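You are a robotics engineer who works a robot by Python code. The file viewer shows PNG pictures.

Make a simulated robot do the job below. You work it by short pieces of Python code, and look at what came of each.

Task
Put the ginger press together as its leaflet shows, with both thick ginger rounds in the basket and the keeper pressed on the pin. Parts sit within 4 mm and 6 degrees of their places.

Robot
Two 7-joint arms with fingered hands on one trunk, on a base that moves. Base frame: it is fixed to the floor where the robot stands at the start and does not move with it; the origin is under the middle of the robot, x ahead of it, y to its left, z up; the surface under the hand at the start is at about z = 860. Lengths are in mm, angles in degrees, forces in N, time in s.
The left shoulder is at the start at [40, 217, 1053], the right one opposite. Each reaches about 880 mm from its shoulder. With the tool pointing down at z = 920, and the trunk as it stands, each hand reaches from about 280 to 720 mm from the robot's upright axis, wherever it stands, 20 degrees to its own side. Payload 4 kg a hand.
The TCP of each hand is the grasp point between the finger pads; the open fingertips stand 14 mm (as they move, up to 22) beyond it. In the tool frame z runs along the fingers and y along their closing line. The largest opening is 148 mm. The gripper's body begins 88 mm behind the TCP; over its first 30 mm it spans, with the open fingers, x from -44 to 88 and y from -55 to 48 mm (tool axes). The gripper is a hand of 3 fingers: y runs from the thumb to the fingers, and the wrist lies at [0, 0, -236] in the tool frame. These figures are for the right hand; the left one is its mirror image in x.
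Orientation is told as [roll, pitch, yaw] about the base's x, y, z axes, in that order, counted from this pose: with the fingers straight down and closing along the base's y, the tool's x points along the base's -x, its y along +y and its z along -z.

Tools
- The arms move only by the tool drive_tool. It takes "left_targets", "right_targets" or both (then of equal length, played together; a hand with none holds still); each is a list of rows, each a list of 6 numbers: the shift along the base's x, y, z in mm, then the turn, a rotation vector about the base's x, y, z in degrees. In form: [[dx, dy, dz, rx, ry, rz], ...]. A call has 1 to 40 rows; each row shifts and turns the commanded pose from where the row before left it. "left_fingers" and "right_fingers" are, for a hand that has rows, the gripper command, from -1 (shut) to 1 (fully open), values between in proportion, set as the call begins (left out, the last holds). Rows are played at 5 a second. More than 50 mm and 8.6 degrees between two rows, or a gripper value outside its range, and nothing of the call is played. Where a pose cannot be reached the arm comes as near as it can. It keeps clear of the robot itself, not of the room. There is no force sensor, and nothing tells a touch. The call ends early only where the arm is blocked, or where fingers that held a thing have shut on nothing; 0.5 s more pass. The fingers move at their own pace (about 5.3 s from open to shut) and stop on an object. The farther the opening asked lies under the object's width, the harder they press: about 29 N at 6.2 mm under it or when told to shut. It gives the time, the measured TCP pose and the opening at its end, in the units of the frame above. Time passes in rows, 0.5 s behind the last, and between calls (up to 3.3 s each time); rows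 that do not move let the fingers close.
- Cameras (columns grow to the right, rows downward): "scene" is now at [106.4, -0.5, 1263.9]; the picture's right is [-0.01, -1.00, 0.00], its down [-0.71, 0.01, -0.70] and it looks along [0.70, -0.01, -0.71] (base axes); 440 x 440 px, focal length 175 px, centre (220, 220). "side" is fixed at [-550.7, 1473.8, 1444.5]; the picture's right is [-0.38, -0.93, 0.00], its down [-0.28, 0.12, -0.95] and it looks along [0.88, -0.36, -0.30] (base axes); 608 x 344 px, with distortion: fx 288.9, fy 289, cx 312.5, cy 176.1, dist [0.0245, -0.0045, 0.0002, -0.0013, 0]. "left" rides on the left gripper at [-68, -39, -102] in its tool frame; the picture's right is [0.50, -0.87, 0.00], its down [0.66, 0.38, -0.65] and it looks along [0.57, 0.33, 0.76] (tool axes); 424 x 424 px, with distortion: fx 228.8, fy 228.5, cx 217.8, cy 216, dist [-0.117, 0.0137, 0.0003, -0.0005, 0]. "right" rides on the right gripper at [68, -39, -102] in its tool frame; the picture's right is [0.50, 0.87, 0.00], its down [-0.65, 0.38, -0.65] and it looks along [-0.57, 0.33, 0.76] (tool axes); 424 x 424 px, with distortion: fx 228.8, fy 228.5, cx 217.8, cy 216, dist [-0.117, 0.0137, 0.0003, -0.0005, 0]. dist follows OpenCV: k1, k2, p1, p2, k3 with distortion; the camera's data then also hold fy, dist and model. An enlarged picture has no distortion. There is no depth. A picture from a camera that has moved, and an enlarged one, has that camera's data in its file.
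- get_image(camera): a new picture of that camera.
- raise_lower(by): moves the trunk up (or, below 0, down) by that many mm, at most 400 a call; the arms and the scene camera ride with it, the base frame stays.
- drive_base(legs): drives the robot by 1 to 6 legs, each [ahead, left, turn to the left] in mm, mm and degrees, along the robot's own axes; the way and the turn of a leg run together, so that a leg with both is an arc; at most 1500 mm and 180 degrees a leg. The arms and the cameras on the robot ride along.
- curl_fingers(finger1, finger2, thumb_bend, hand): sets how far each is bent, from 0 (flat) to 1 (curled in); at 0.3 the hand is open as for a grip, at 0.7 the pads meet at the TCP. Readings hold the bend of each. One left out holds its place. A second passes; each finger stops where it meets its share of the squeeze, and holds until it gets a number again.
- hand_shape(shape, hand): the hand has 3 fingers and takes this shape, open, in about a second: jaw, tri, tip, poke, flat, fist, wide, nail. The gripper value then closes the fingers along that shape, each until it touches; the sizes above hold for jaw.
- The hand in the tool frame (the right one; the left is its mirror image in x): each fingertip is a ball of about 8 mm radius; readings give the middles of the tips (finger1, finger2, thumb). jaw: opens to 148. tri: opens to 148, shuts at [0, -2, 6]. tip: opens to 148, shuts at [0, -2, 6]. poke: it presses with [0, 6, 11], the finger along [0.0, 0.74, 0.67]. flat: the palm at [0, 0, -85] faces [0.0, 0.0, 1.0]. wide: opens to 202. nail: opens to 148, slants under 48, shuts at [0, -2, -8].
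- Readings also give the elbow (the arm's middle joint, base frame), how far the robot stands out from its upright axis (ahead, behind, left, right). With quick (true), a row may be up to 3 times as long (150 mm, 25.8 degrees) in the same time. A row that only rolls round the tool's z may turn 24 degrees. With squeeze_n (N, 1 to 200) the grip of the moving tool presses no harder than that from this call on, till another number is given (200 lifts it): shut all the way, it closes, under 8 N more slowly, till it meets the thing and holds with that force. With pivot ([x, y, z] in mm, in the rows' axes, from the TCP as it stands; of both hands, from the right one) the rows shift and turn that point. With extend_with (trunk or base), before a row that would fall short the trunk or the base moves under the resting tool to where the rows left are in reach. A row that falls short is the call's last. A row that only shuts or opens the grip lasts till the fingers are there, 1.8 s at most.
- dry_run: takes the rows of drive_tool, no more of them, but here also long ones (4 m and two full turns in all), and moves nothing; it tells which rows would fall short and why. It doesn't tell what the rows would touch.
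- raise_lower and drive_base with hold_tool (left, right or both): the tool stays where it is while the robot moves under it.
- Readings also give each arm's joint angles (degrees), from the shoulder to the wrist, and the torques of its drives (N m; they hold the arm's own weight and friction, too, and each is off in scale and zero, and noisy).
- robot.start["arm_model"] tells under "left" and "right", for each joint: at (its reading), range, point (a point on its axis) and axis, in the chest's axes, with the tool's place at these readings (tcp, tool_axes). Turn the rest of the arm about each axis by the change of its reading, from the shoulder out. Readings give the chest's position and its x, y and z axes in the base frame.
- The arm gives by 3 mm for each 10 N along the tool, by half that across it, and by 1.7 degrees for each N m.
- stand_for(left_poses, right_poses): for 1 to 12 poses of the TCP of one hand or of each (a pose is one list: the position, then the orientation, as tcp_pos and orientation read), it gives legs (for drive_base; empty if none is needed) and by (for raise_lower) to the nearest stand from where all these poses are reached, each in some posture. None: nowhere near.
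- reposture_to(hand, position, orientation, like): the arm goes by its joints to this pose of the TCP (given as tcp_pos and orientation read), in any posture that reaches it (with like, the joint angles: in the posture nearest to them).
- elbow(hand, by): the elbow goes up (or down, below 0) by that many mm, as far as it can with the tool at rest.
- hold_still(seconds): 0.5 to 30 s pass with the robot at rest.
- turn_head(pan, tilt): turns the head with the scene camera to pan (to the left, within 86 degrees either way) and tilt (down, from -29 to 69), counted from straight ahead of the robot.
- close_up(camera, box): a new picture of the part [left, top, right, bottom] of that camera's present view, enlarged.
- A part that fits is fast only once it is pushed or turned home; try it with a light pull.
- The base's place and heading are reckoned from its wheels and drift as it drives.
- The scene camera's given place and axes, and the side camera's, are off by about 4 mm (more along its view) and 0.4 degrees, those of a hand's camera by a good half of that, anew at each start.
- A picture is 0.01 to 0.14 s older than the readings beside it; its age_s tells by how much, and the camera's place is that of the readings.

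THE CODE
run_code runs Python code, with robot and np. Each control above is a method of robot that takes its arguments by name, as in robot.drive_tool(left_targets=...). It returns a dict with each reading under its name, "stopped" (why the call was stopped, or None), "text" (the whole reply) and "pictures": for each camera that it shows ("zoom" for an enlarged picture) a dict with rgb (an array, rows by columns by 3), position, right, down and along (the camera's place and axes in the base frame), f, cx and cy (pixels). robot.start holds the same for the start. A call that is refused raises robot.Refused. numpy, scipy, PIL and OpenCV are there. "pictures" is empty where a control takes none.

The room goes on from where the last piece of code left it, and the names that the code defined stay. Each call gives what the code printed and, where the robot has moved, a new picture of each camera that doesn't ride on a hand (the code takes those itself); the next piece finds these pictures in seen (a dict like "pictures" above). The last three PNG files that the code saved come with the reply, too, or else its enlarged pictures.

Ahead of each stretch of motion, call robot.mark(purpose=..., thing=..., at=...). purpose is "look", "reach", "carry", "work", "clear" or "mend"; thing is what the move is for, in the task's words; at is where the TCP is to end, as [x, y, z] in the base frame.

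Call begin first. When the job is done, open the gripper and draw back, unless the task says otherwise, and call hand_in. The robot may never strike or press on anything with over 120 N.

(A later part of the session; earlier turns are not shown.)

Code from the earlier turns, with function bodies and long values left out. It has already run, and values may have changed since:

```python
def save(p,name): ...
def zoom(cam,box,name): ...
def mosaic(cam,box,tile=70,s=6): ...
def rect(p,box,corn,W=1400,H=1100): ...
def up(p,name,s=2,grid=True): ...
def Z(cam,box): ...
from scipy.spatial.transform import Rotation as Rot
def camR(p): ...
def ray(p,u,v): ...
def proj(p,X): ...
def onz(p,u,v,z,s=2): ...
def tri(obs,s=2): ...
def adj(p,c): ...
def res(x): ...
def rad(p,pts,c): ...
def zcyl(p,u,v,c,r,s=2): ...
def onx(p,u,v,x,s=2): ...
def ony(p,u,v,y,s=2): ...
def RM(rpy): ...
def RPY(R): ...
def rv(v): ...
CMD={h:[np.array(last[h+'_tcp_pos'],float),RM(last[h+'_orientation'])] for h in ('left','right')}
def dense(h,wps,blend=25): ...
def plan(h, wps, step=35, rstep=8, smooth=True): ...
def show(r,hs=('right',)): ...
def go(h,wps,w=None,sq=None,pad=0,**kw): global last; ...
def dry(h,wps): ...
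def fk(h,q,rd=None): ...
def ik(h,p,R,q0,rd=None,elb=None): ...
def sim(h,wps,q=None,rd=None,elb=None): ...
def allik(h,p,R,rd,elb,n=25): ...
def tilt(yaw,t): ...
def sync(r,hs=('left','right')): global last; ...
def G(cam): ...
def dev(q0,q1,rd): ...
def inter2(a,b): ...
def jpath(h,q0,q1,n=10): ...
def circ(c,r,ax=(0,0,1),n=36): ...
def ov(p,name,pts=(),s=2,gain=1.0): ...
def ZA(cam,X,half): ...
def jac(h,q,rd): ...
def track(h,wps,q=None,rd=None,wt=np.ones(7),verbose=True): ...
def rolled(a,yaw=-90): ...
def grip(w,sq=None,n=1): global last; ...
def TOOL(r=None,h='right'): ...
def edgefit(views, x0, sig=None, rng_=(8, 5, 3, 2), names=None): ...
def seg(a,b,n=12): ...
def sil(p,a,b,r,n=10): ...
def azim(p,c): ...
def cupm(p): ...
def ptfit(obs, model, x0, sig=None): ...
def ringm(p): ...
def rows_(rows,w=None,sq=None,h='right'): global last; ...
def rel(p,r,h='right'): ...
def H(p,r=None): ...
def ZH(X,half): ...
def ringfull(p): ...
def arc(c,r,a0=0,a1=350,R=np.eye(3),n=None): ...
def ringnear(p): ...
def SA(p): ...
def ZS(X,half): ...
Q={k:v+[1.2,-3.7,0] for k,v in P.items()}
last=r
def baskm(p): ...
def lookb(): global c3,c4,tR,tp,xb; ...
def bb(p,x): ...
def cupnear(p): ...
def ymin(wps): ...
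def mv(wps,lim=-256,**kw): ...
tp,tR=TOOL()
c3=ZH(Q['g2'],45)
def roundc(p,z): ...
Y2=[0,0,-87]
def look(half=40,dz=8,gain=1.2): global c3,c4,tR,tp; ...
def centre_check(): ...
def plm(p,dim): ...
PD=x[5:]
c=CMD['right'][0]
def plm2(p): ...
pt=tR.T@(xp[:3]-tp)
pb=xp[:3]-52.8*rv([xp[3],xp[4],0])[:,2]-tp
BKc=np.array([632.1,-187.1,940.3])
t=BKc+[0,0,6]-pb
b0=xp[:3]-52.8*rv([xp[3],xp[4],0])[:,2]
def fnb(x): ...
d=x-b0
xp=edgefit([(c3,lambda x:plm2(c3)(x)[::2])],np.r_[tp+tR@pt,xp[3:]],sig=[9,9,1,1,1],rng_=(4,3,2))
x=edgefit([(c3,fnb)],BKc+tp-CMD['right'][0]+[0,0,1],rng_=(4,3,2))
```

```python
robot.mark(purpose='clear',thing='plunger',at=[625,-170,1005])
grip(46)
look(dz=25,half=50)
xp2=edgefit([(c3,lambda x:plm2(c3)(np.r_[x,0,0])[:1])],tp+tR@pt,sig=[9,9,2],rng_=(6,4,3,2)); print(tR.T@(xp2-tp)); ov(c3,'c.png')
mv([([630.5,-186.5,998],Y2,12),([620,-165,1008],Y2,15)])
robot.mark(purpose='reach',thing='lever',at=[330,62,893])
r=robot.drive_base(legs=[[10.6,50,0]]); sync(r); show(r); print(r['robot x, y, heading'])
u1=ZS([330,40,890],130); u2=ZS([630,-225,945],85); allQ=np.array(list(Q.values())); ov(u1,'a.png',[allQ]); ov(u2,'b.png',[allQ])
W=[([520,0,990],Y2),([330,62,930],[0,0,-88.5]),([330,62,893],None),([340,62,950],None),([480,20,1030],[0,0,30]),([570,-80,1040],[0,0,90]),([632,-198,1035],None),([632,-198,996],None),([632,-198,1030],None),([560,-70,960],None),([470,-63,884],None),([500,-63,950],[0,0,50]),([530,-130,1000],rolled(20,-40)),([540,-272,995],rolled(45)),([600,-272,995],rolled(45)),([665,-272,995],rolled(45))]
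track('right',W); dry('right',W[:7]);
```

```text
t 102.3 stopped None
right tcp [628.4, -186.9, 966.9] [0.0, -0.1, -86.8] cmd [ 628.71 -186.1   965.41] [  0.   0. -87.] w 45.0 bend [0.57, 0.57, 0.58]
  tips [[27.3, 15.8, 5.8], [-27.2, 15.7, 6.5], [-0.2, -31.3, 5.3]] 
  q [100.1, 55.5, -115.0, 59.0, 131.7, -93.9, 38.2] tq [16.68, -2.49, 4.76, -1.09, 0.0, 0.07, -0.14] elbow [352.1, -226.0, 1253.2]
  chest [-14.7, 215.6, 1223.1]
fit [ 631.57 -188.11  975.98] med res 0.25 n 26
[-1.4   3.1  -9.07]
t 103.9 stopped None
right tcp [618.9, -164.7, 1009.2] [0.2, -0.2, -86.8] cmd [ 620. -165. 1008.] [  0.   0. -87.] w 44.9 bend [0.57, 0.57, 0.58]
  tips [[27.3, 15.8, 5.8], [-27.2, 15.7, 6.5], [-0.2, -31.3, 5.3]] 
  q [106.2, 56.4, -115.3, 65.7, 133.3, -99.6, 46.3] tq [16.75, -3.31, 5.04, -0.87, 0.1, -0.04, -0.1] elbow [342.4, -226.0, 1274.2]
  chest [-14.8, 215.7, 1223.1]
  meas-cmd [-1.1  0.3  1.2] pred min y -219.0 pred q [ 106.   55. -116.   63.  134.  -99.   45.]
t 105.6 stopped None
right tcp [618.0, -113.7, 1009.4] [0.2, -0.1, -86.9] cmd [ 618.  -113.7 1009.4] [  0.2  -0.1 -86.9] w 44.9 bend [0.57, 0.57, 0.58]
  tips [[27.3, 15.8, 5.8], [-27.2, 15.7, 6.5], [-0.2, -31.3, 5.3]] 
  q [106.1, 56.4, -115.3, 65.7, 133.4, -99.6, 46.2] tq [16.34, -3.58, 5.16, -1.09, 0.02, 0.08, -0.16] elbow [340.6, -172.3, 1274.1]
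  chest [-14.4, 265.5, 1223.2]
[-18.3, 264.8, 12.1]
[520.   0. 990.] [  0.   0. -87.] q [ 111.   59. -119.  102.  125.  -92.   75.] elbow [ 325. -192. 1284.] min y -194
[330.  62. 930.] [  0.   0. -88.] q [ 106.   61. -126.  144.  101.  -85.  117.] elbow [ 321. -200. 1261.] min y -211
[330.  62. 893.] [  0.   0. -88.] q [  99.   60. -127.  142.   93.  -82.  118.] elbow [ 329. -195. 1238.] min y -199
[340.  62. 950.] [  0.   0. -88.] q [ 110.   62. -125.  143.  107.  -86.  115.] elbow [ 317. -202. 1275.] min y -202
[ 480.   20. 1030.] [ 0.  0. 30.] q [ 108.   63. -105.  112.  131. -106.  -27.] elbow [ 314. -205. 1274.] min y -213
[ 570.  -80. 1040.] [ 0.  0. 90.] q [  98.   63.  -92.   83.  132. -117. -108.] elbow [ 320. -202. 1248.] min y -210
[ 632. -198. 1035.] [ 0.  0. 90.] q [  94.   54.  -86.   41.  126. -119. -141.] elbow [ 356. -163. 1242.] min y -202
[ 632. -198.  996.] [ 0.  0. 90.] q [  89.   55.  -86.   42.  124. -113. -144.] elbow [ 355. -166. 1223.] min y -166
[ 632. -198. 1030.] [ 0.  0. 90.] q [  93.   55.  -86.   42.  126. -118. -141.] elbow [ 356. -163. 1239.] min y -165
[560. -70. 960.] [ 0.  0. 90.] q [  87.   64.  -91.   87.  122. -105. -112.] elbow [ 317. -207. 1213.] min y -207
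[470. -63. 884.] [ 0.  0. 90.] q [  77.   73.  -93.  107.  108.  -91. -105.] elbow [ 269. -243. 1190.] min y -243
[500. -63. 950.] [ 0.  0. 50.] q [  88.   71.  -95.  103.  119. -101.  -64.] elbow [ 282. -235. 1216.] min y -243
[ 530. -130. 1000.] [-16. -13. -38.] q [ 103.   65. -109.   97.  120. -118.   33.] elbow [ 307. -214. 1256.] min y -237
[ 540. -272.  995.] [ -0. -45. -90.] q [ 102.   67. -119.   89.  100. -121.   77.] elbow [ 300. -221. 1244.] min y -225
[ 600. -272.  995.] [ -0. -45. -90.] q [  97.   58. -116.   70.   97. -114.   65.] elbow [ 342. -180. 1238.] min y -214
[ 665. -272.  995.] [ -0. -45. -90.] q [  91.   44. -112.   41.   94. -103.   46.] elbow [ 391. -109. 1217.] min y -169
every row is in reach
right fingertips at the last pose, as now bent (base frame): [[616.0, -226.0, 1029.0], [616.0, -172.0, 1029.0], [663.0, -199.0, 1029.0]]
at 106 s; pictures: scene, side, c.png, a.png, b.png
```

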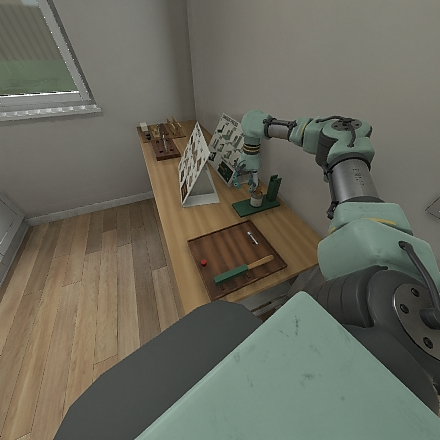

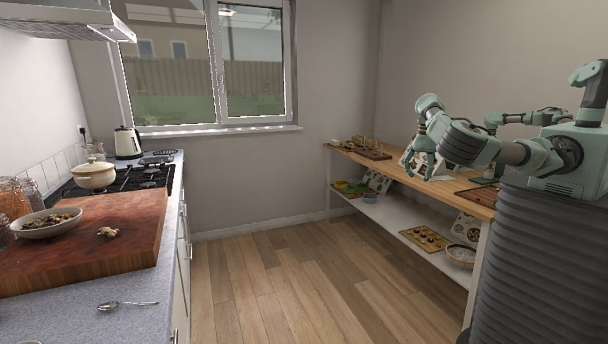

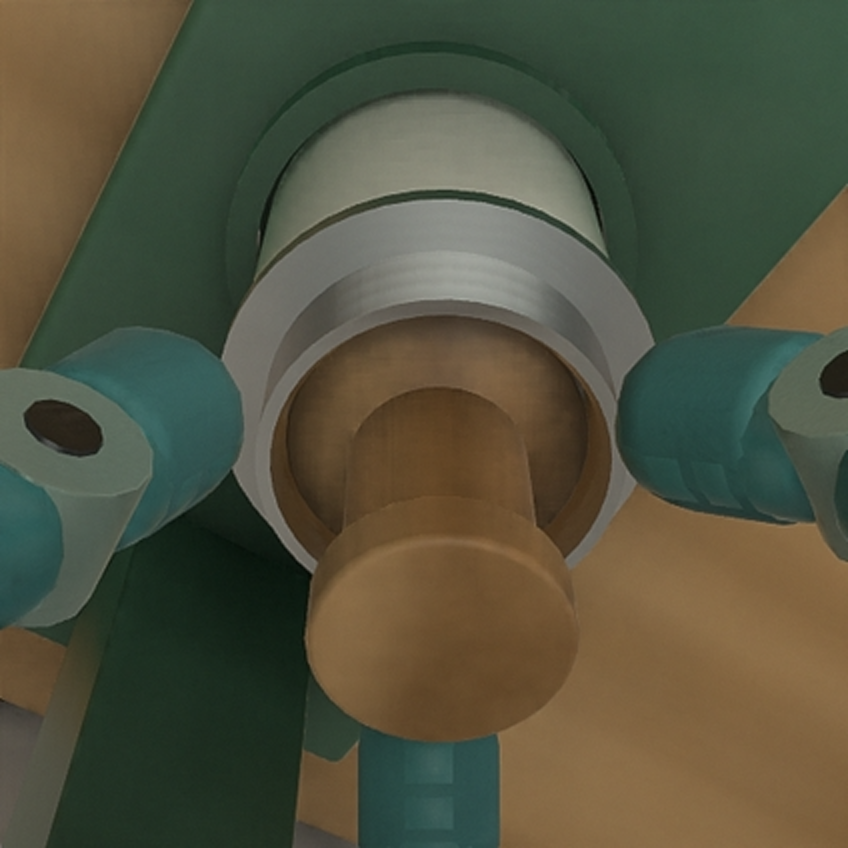

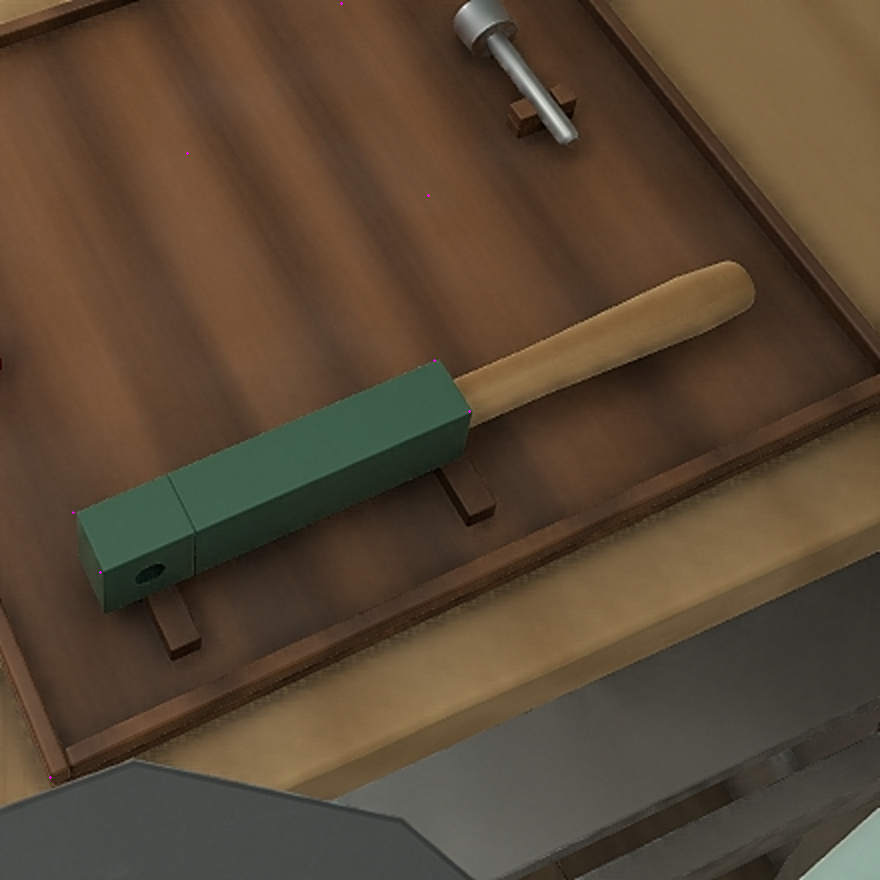

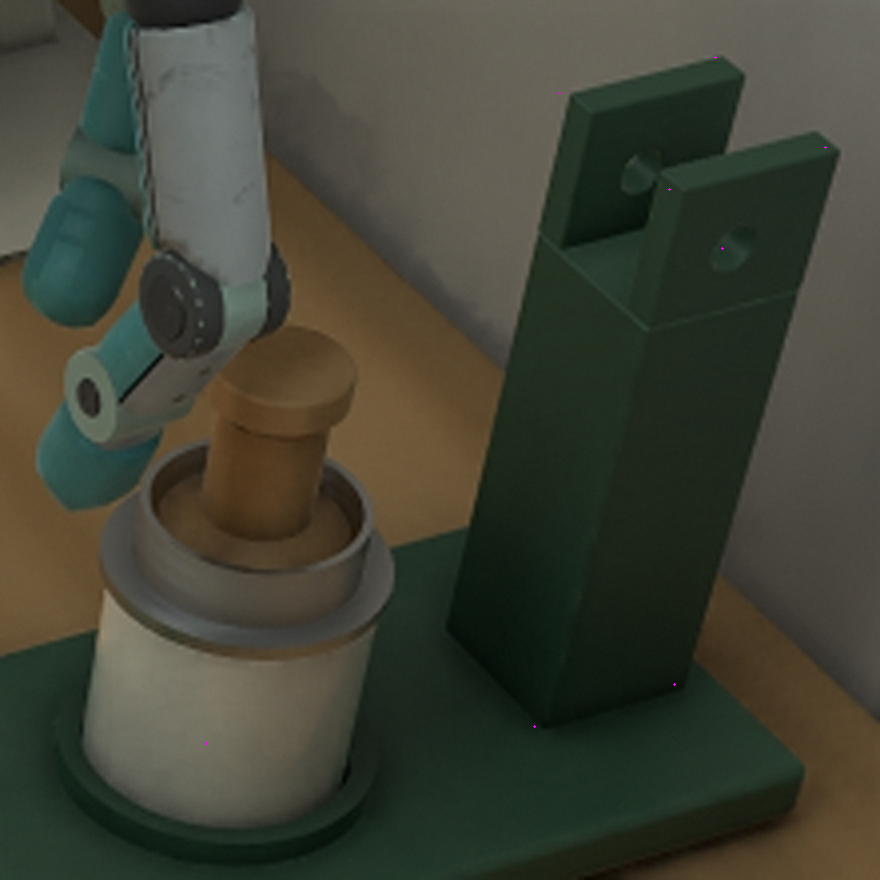

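```python
Y3=[0,0,-88.5]
mv([([520,0,990],Y3,36),([360,62,945],Y3,36),([338,67,925],Y3,14)],w=56)
tp,tR=TOOL(); c3=ZH([331,75,890],85); c4=ZS([331,80,895],90)
def levpts(x,L=121,W=19.7,Hh=27.3):
    R=rv(x[3:6]); return lambda a,b,c: np.array(x[:3])+R@[a*W/2,-b*L,c*Hh/2]   # a: side, b: 0 at hole end..1, c: up
def box(f,n=14):
    E=[]
    for a in(-1,1):
        for c in(-1,1): E.append(seg(f(a,0,c),f(a,1,c),30))
        for b in(0,1): E+= [seg(f(a,b,-1),f(a,b,1),6),seg(f(-1,b,a),f(1,b,a),6)]
    return E
xl=np.array([328.5,151.8,888.5,0,0,1.6])
ov(c3,'a.png',[np.vstack(box(levpts(xl)))],gain=1.3); ov(c4,'b.png',[np.vstack(box(levpts(xl)))],gain=1.3)
```

```text
t 109.4 stopped None
right tcp [337.1, 66.6, 924.9] [-0.1, -0.4, -88.6] cmd [338.  67. 925.] [  0.    0.  -88.5] w 54.0 bend [0.55, 0.55, 0.55]
  tips [[30.9, 18.0, 6.1], [-30.3, 17.6, 6.2], [0.2, -35.9, 6.1]] 
  q [105.2, 60.3, -125.4, 142.7, 100.9, -84.3, 117.4] tq [11.94, -1.94, 4.11, 1.07, 0.11, 0.07, -0.17] elbow [327.5, -196.3, 1258.5]
  chest [-15.1, 267.4, 1222.8]
  meas-cmd [-0.9 -0.4 -0.1] pred min y -206.0 pred q [ 105.   60. -126.  142.  101.  -84.  117.]
at 109 s; pictures: scene, side, a.png, b.png
```

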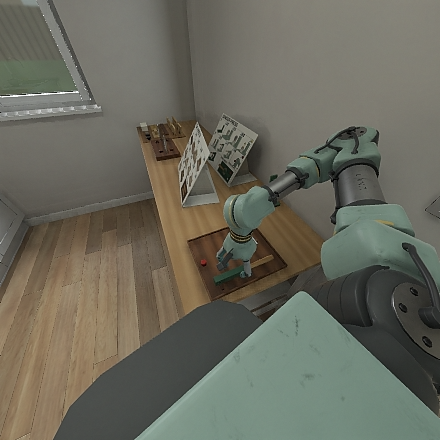

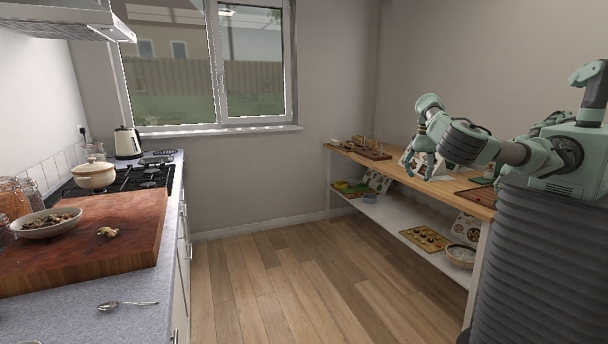

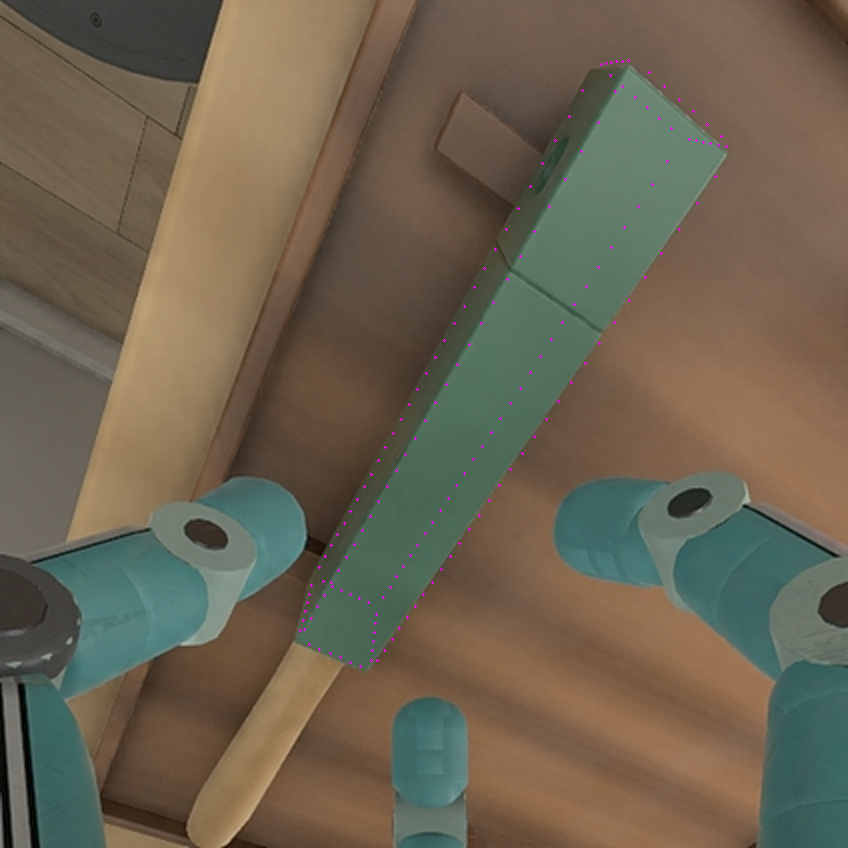

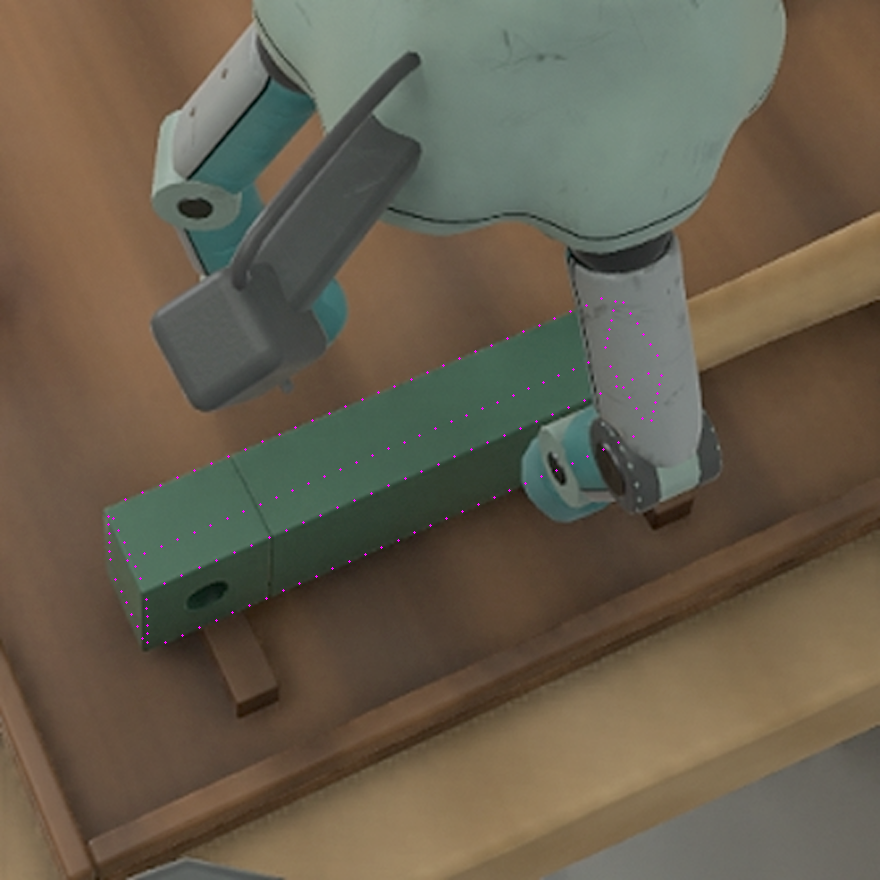

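```python
LD=[121,20,28]
def levm(x,b1=1.0):
    f=levpts(x,*(LD if len(x)==6 else x[6:])); s=28/121
    E=[seg(f(-1,0,1),f(-1,b1,1),30),seg(f(1,0,1),f(1,b1,1),30),seg(f(-1,0,-1),f(-1,.55,-1),20),seg(f(-1,0,1),f(1,0,1),8),seg(f(-1,0,-1),f(-1,0,1),6),seg(f(-1,1,1),f(1,1,1),6)]
    return E
x=edgefit([(c3,levm)],np.r_[xl+[-.4,-1,0,0,0,0],LD],sig=[9,9,.1,.3,.3,2,3,2,2],rng_=(4,3,2)); xl=x[:6]; LD=list(x[6:])
gpt=levpts(xl,*LD)(0,85/LD[0],0); t=gpt-tR@[0,-6+1.2,0]+[0,0,7.5]; d=t-tp; print(d); c=CMD['right'][0]
mv([(c+d+[0,0,8],Y3,11),(c+d,Y3,4)],w=50)
rows_([(0,0,0)]*6,w=0,sq=18)
tp,tR=TOOL(); c3=ZH([331,85,890],80); c4=ZS([331,80,895],90)
xl2=edgefit([(c3,levm)],xl,rng_=(6,4,3,2),names=['a.png']); ov(c4,'b.png')
```

```text
fit [327.99 150.79 888.5   -0.12   0.04   1.48 119.98  19.38  29.76] med res 0.20 n 108
[ -2.12  -0.66 -28.73]
t 110.6 stopped None
right tcp [335.9, 65.3, 895.3] [-0.1, -0.4, -88.6] cmd [335.88  66.34 896.27] [  0.    0.  -88.5] w 49.6 bend [0.57, 0.57, 0.57]
  tips [[28.2, 15.6, 6.1], [-28.4, 15.8, 5.9], [0.0, -33.6, 5.6]] 
  q [99.8, 59.9, -126.0, 141.5, 94.4, -82.5, 117.9] tq [11.18, -1.7, 3.91, 1.61, -0.06, 0.15, -0.1] elbow [329.4, -192.8, 1240.6]
  chest [-15.0, 267.4, 1222.8]
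  meas-cmd [ 0.02 -1.04 -0.97] pred min y -193.0 pred q [ 100.   60. -126.  141.   94.  -82.  117.]
t 113.1 stopped None
right tcp [336.1, 65.5, 894.9] [0.1, -0.3, -88.4] cmd [335.88  66.34 896.27] [  0.    0.  -88.5] w 24.5 bend [0.71, 0.7, 0.62]
  tips [[5.1, 9.1, 2.1], [-6.7, 8.9, 1.7], [0.0, -20.4, 4.6]] 
  q [99.7, 59.9, -126.0, 141.4, 94.3, -82.4, 117.8] tq [12.17, -1.25, 4.36, 1.71, -0.07, -0.02, -0.13] elbow [328.0, -191.9, 1240.2]
  chest [-15.0, 267.4, 1222.8]
fit [328.44 151.12 887.22  -0.1   -2.46   1.59] med res 0.18 n 97
at 113 s; pictures: scene, side, a.png, b.png
```

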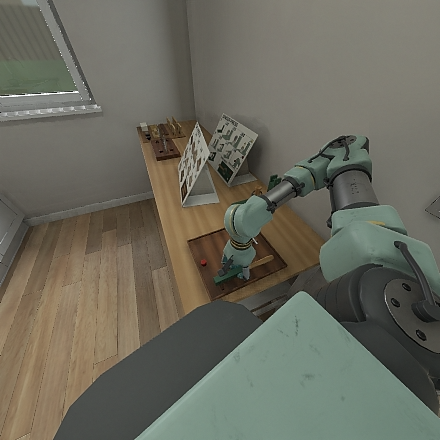

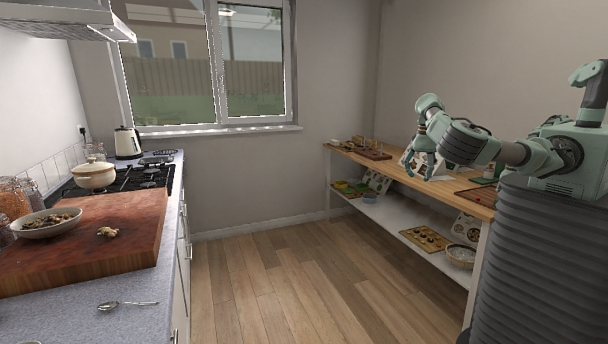

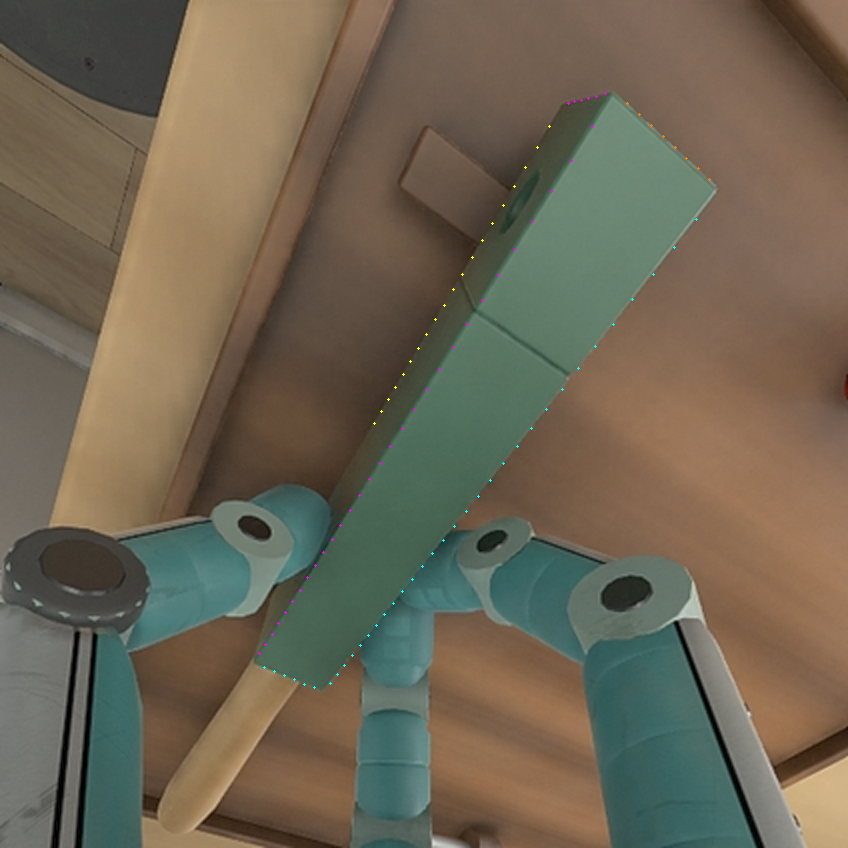

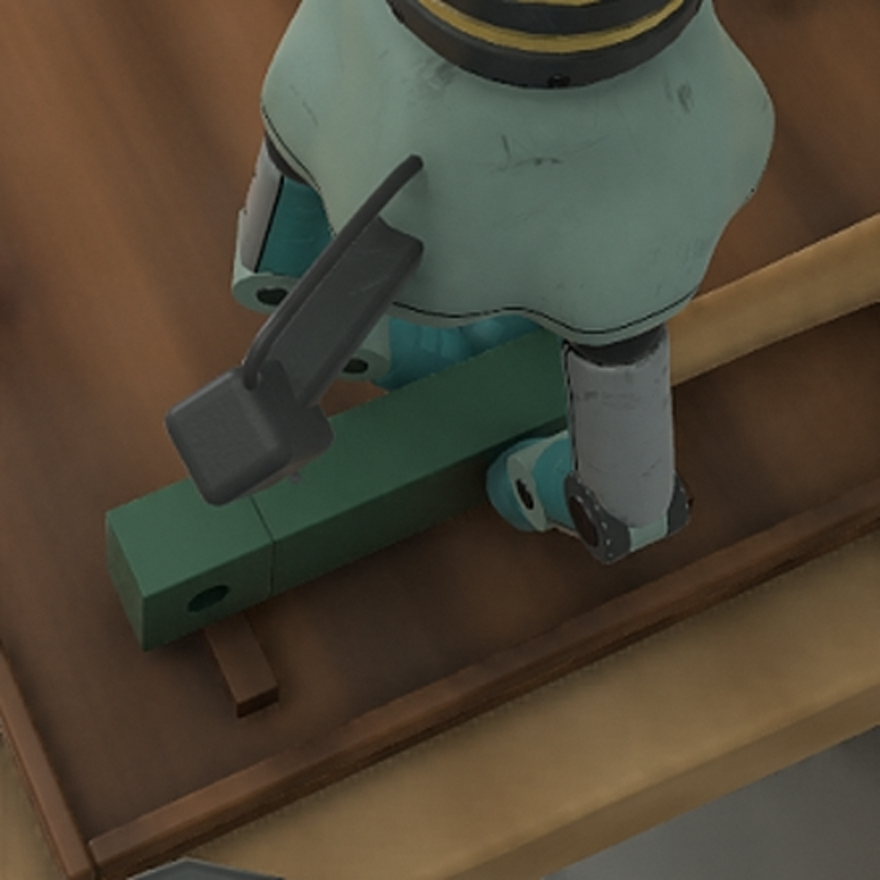

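```python
def intool(x): 
    return np.r_[tR.T@(x[:3]-tp)], tR.T@rv(x[3:6])
def fromtool(a): return np.r_[tp+tR@a[0],Rot.from_matrix(tR@a[1]).as_rotvec(degrees=True)]
LT=intool(xl2); print(LT[0])
robot.mark(purpose='carry',thing='lever',at=[626,-202,997])
rows_([(0,0,2),(0,0,4),(1,0,6),(2,0,8)])
def lookl(name='a.png'):
    global tp,tR,c3,xl2,LT
    tp,tR=TOOL(); c3=ZH(tp+tR@[20,-6,5],80)
    xl2=edgefit([(c3,levm)],fromtool(LT),rng_=(8,5,3,2),names=[name]); LT=intool(xl2); print('in tool',LT[0],'rpy',Rot.from_rotvec(xl2[3:],degrees=True).as_euler('xyz',degrees=True))
lookl(); ov(ZS(tp,110),'b.png')
```

```text
[85.84 -5.28  7.22]
t 114.4 stopped None
right tcp [338.5, 64.8, 915.6] [0.2, -0.3, -88.5] cmd [338.88  66.34 916.27] [  0.    0.  -88.5] w 24.4 bend [0.71, 0.7, 0.62]
  tips [[5.1, 9.1, 2.1], [-6.7, 8.9, 1.7], [0.0, -20.4, 4.6]] 
  q [103.5, 60.6, -125.4, 142.0, 99.0, -83.8, 116.8] tq [13.04, -1.99, 5.3, 1.43, 0.12, -0.02, -0.18] elbow [327.7, -194.2, 1252.7]
  chest [-14.8, 267.2, 1222.8]
fit [333.09 150.29 911.44   2.54  -3.01   0.04] med res 0.24 n 98
in tool [85.62 -3.18  3.7 ] rpy [ 2.55 -3.01 -0.03]
at 114 s; pictures: scene, side, a.png, b.png
```

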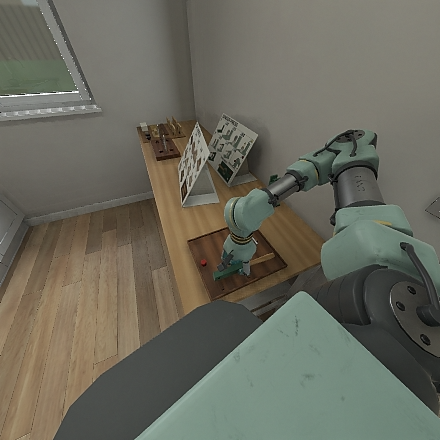

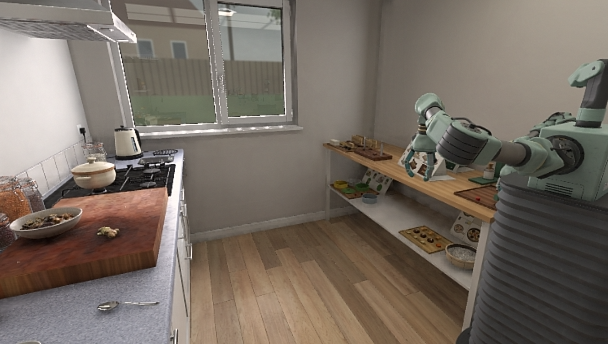

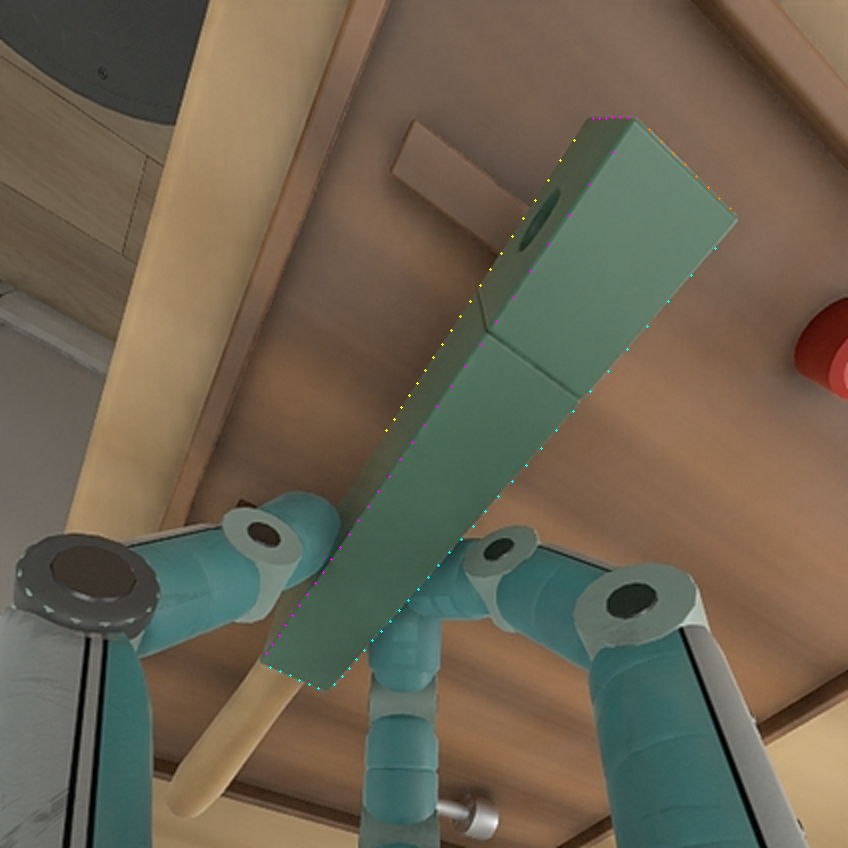

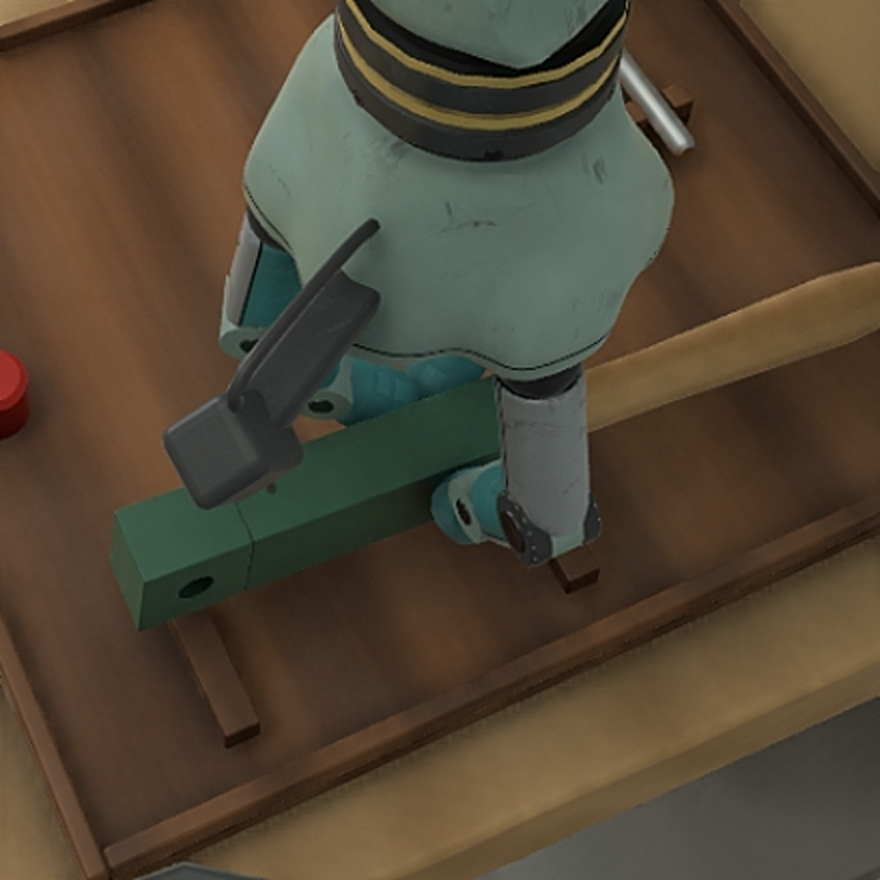

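```python
mv([([365,62,932],[0,0,-75],10),([450,30,948],[0,0,10],20),([520,-30,975],[0,0,90],20)],rstep=7.5)
lookl(); postS=ZS([632,-250,985],65); ov(postS,'b.png',gain=1.4)
```

```text
t 120.3 stopped None
right tcp [520.5, -32.5, 973.5] [0.1, 0.2, 89.8] cmd [520. -30. 975.] [ 0.  0. 90.] w 24.4 bend [0.71, 0.71, 0.62]
  tips [[5.1, 9.1, 2.1], [-7.0, 8.3, 0.5], [-0.2, -21.8, 5.7]] 
  q [96.4, 65.6, -100.9, 101.0, 123.1, -102.0, -101.0] tq [15.95, -1.36, 7.51, 0.37, -0.14, 0.09, -0.09] elbow [306.5, -214.2, 1240.4]
  chest [-15.1, 265.3, 1223.6]
  meas-cmd [ 0.5 -2.5 -1.5] pred min y -212.0 pred q [  96.   65. -100.  100.  123. -102. -101.]
fit [ 524.69 -118.2   970.35    5.01    4.95  178.93] med res 0.22 n 99
in tool [85.67 -4.5   3.44] rpy [  3.19  -3.18 178.98]
at 120 s; pictures: scene, side, a.png, b.png
```

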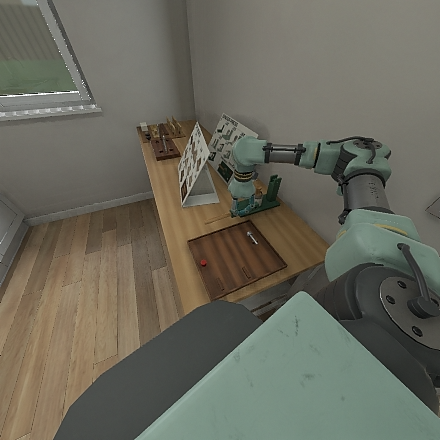

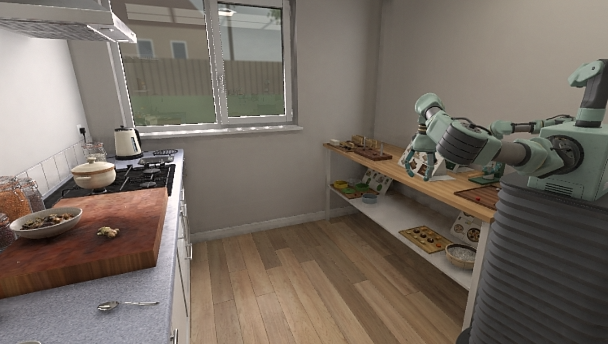

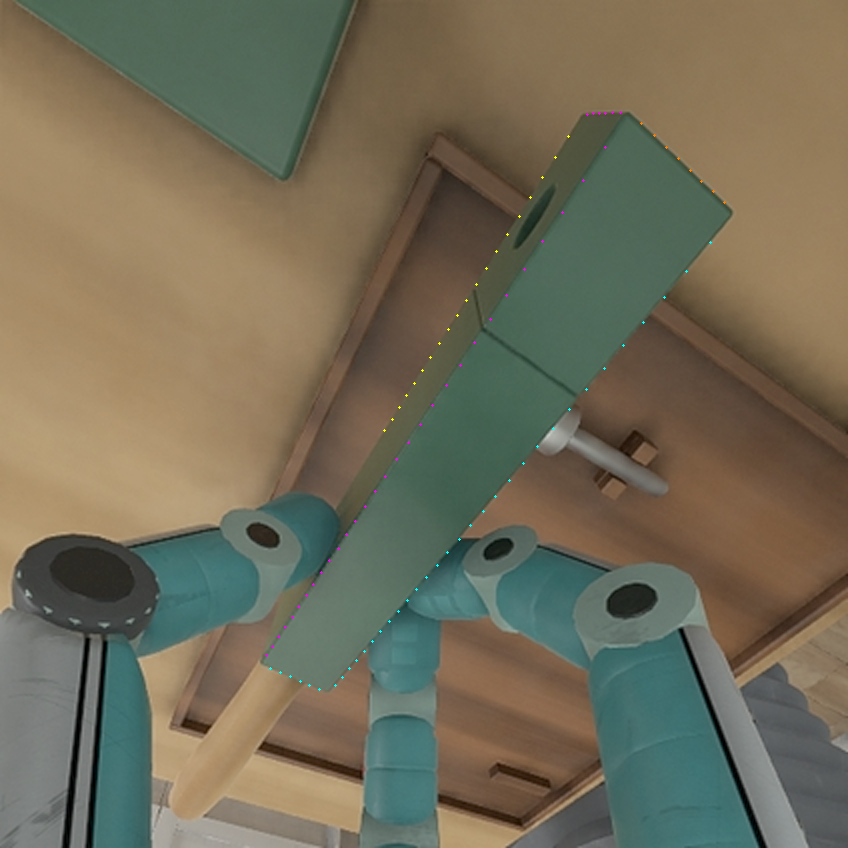

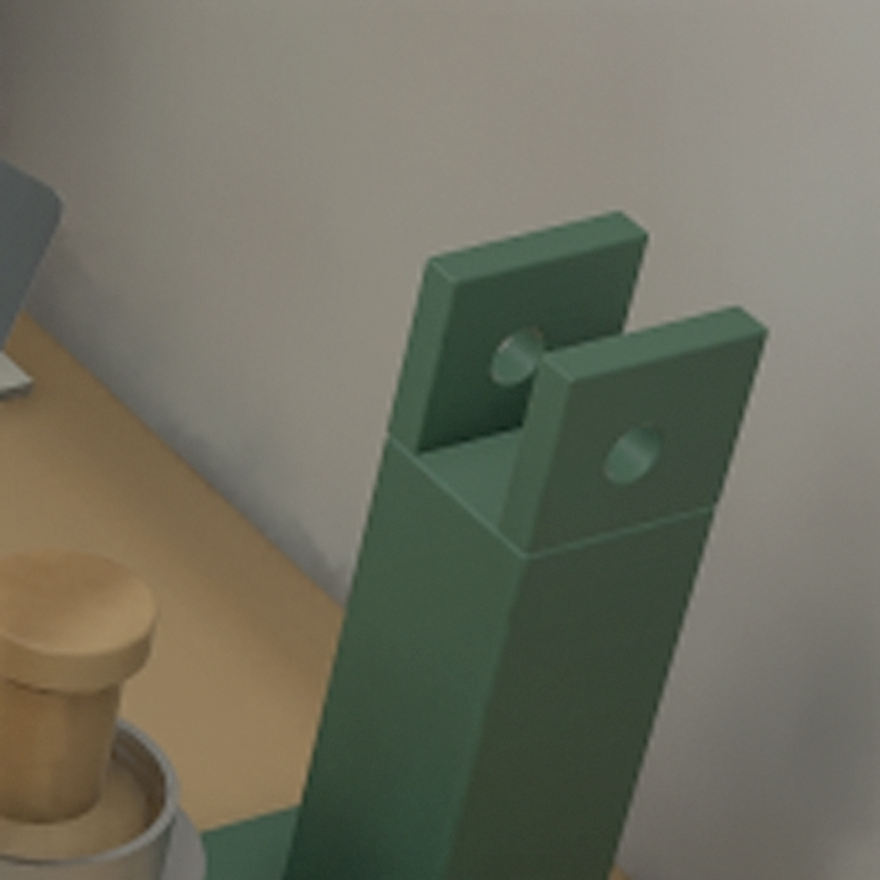

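```python
PDm=[18,11.1,16,20,16.5,14.3,4.8]
def postf(x):
    R=rv([0,0,x[3]]); return lambda a,b,c: np.array(x[:3])+R@np.array([a,b,c],float)
RX=np.array([[0,0,1.],[1,0,0],[0,1,0]])
def postS_m(x):
    f=postf(x); xo,xi,yl,yr,zt,zf,rh=PDm if len(x)==4 else x[4:]
    return [seg(f(-xo,yl,zt),f(-xo,-yr,zt)),seg(f(-xi,yl,zt),f(-xi,-yr,zt)),seg(f(xi,yl,zt),f(xi,-yr,zt)),seg(f(xo,yl,zt),f(xo,-yr,zt)),
      seg(f(-xo,-yr,zt),f(-xo,-yr,-60),20),seg(f(xo,yl,zt),f(xo,yl,-60),20),seg(f(-xo,yl,zt),f(-xo,yl,-60),20),seg(f(xi,yl,zt),f(xi,yl,-zf)),seg(f(xi,-yr,zt),f(xi,-yr,3),6),
      seg(f(-xi,yl,-zf),f(xi,yl,-zf),8),seg(f(xi,yl,-zf),f(xi,0,-zf),6),seg(f(-xo,-yr,zt),f(-xi,-yr,zt),4),seg(f(xo,-yr,zt),f(xi,-yr,zt),4),arc(f(-xo,0,0),rh,R=RX,n=24),arc(f(xi,0,0),rh,R=RX,n=24)]
x=edgefit([(postS,postS_m)],np.r_[632.5,-273.5,990,0.2,PDm],sig=[9,9,.2,.2]+[.3]*7,rng_=(6,4,3,2),names=['c.png']); xpost=x[:4]
def levtarget(e,yaw=180.2):
    R=rv([0,0,yaw])@LT[1].T; return np.array(e)-R@LT[0],R
off=np.array([0,-1.8,-0.8])
p1,R1_=levtarget([xpost[0],xpost[1]+16+9,996]); print(p1,RPY(R1_))
mv([([575,-85,1010],[0,0,90],18),(p1-off+[-8,15,10],R1_,18),(p1-off,R1_,6)])
lookl(); c3=ZH([632,-255,995],50); c4=ZS([632,-240,985],70)
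def postH_m(x):
    f=postf(x); xo,xi,yl,yr,zt,zf,rh=PDm if len(x)==4 else x[4:]
    return [seg(f(a,yl,zt),f(a,-yr,zt)) for a in (-xo,-xi,xi,xo)]+[seg(f(s*xo,b,zt),f(s*xi,b,zt),5) for s in(-1,1) for b in (yl,-yr)]
ov(c3,'a.png',[np.vstack(postH_m(xpost)),np.vstack(levm(xl2))],gain=1.4); ov(c4,'b.png',[np.vstack(postH_m(xpost)),np.vstack(levm(xl2))],gain=1.4)
```

```text
fit [ 632.26 -273.65  990.      0.15   18.57   11.01   15.68   19.88   16.84   15.21    4.95] med res 0.30 n 200
[ 626.08 -163.36 1003.59] [-3.13 -2.95 91.01]
t 124.3 stopped None
right tcp [626.7, -162.9, 1004.1] [-3.0, -2.8, 91.1] cmd [ 626.08 -161.56 1004.39] [-3.13 -2.95 91.01] w 24.4 bend [0.71, 0.71, 0.62]
  tips [[5.1, 9.1, 2.1], [-7.0, 8.3, 0.5], [-0.2, -21.8, 5.7]] 
  q [93.0, 60.5, -91.4, 57.9, 126.9, -107.0, -137.5] tq [18.46, -0.27, 6.31, 0.44, 0.14, 0.14, -0.09] elbow [330.2, -192.8, 1235.2]
  chest [-14.7, 264.9, 1223.6]
  meas-cmd [ 0.62 -1.34 -0.29] pred min y -214.0 pred q [  94.   60.  -94.   57.  128. -105. -139.]
fit [ 633.44 -248.06  997.87   -0.7    -1.26 -179.4 ] med res 0.27 n 98
in tool [85.48 -4.99  2.32] rpy [   0.8    -0.45 -179.41]
at 124 s; pictures: scene, side, c.png, a.png, b.png
```

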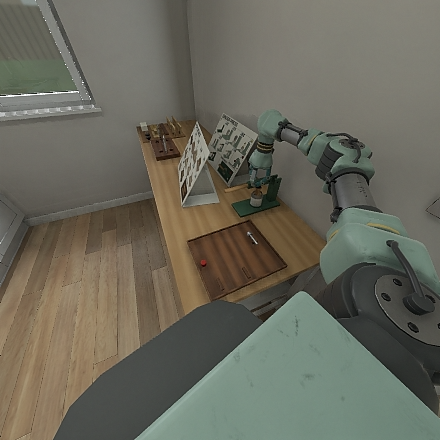

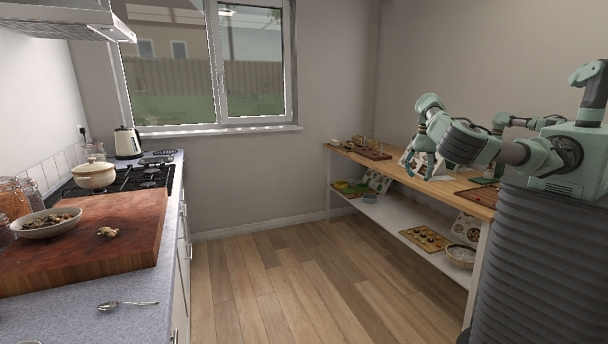

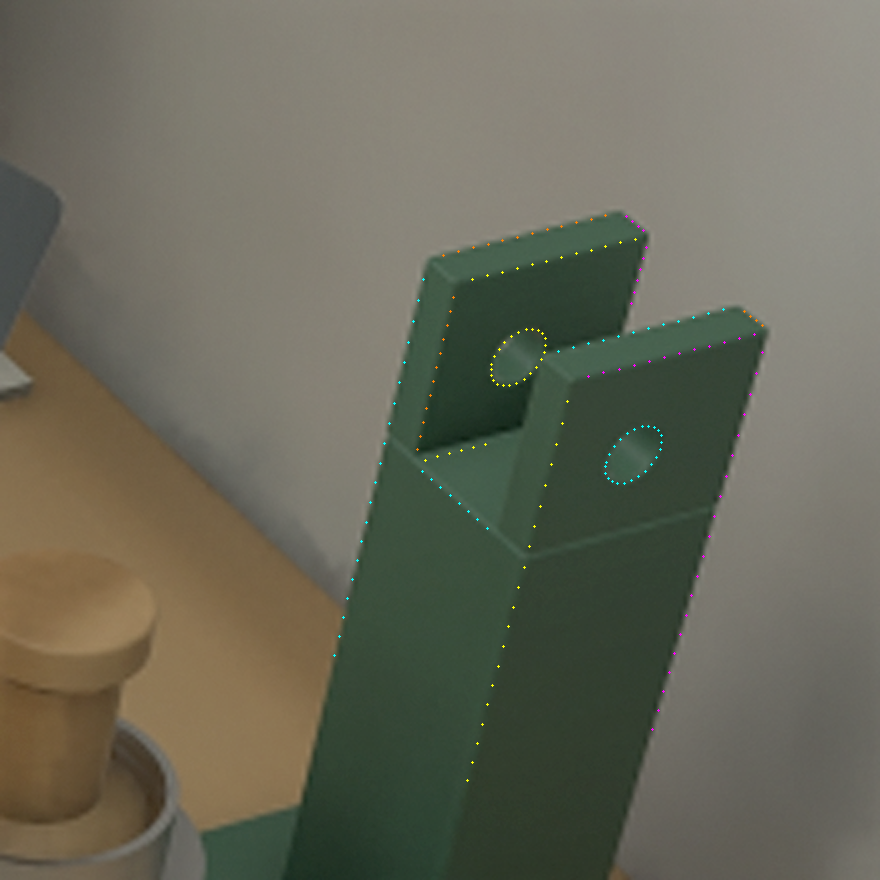

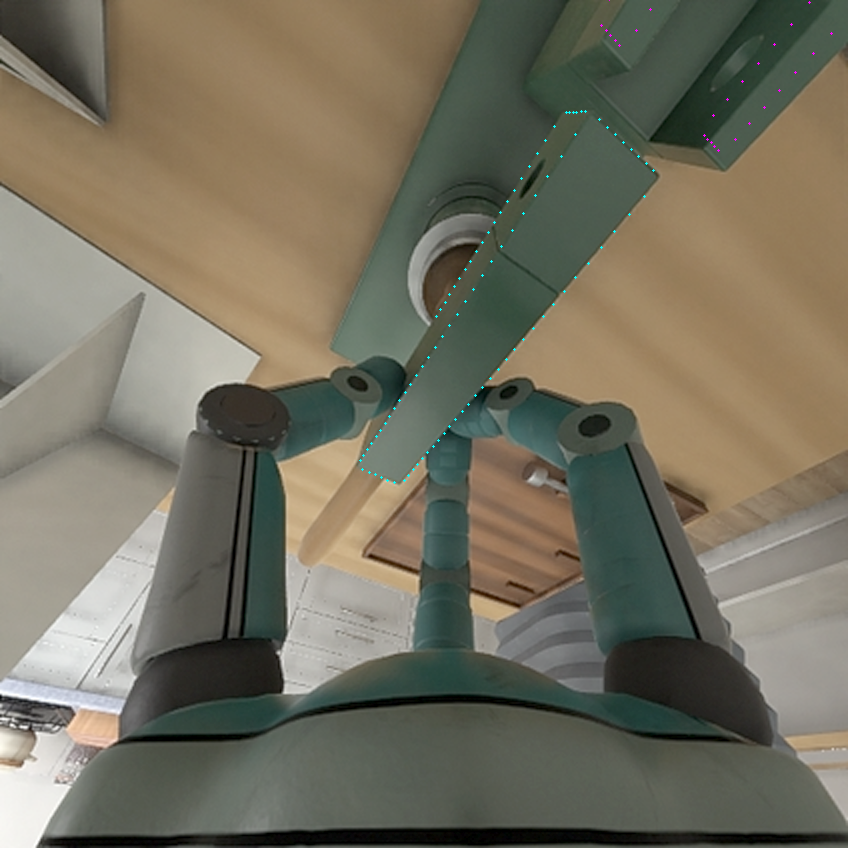

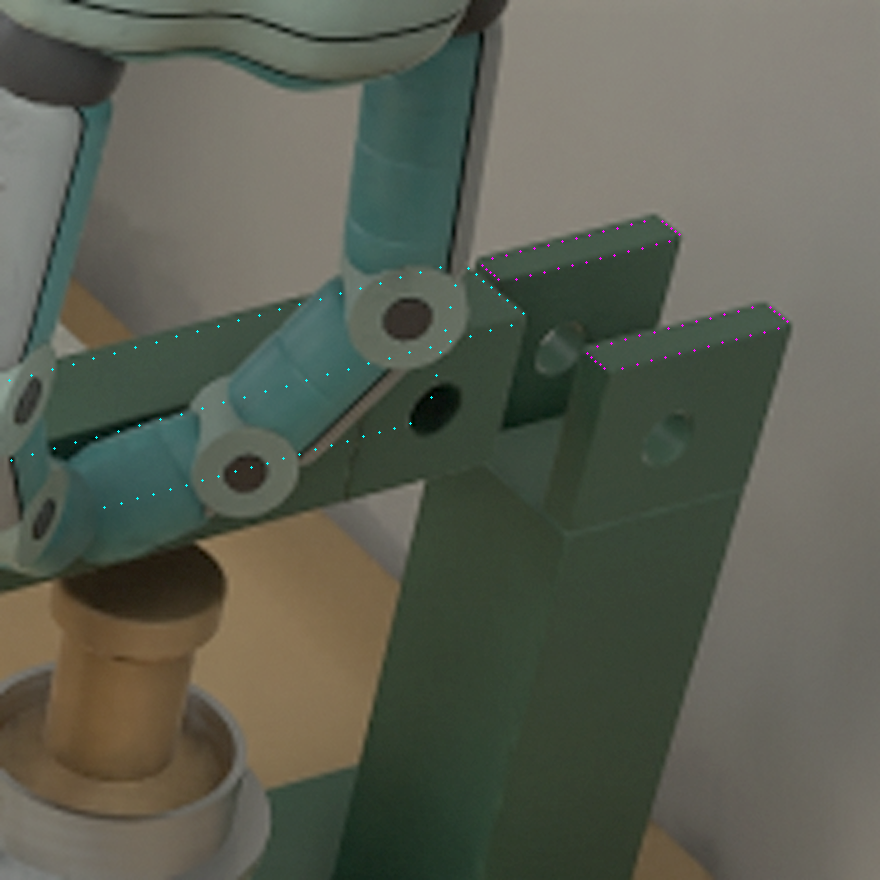

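```python
c3=H(Z('right',[250,0,424,174]))
def levS(x):
    f=levpts(x,*LD); return [seg(f(-1,0,1),f(1,0,1),6),seg(f(1,0,1),f(1,0,-1),10),seg(f(1,0,-1),f(1,.35,-1),14),seg(f(-1,.35,1),f(-1,.65,1),12),arc(f(1,14/LD[0],0),4.9,R=rv(x[3:6])@RX,n=20)]
def levH(x):
    f=levpts(x,*LD); return [seg(f(-1,0,1),f(-1,.3,1),12),seg(f(1,0,1),f(1,.3,1),12),seg(f(-1,0,-1),f(-1,.15,-1),6),seg(f(-1,0,1),f(1,0,1),8)]
def postH2(x):
    f=postf(x); xo,xi,yl,yr,zt,zf,rh=PDm
    return [seg(f(-xo,yl,zt),f(-xo,-5,zt)),seg(f(-xi,yl,zt),f(-xi,-8,zt)),seg(f(xi,yl,zt),f(xi,5,zt),6),seg(f(xo,yl,zt),f(xo,9,zt),4)]+[seg(f(s*xo,yl,zt),f(s*xi,yl,zt),5) for s in(-1,1)]+[seg(f(-xi,yl,-zf),f(-xi,-15,-zf)),seg(f(-xi,yl,-zf),f(-xi,yl,zt)),arc(f(-xi,0,0),rh,R=RX,n=24)]
PDm=[18.2,11.05,15.8,19.9,16.8,15.0,4.9]
x0=xpost+[-2,2.3,2,0]
ov(c3,'a.png',[np.vstack(postH2(x0)),np.vstack(levH(xl2))],gain=1.4); ov(c4,'b.png',[np.vstack(postS_m(x0)),np.vstack(levS(xl2))],gain=1.4)
```

```text
at 124 s; pictures: a.png, b.png
```

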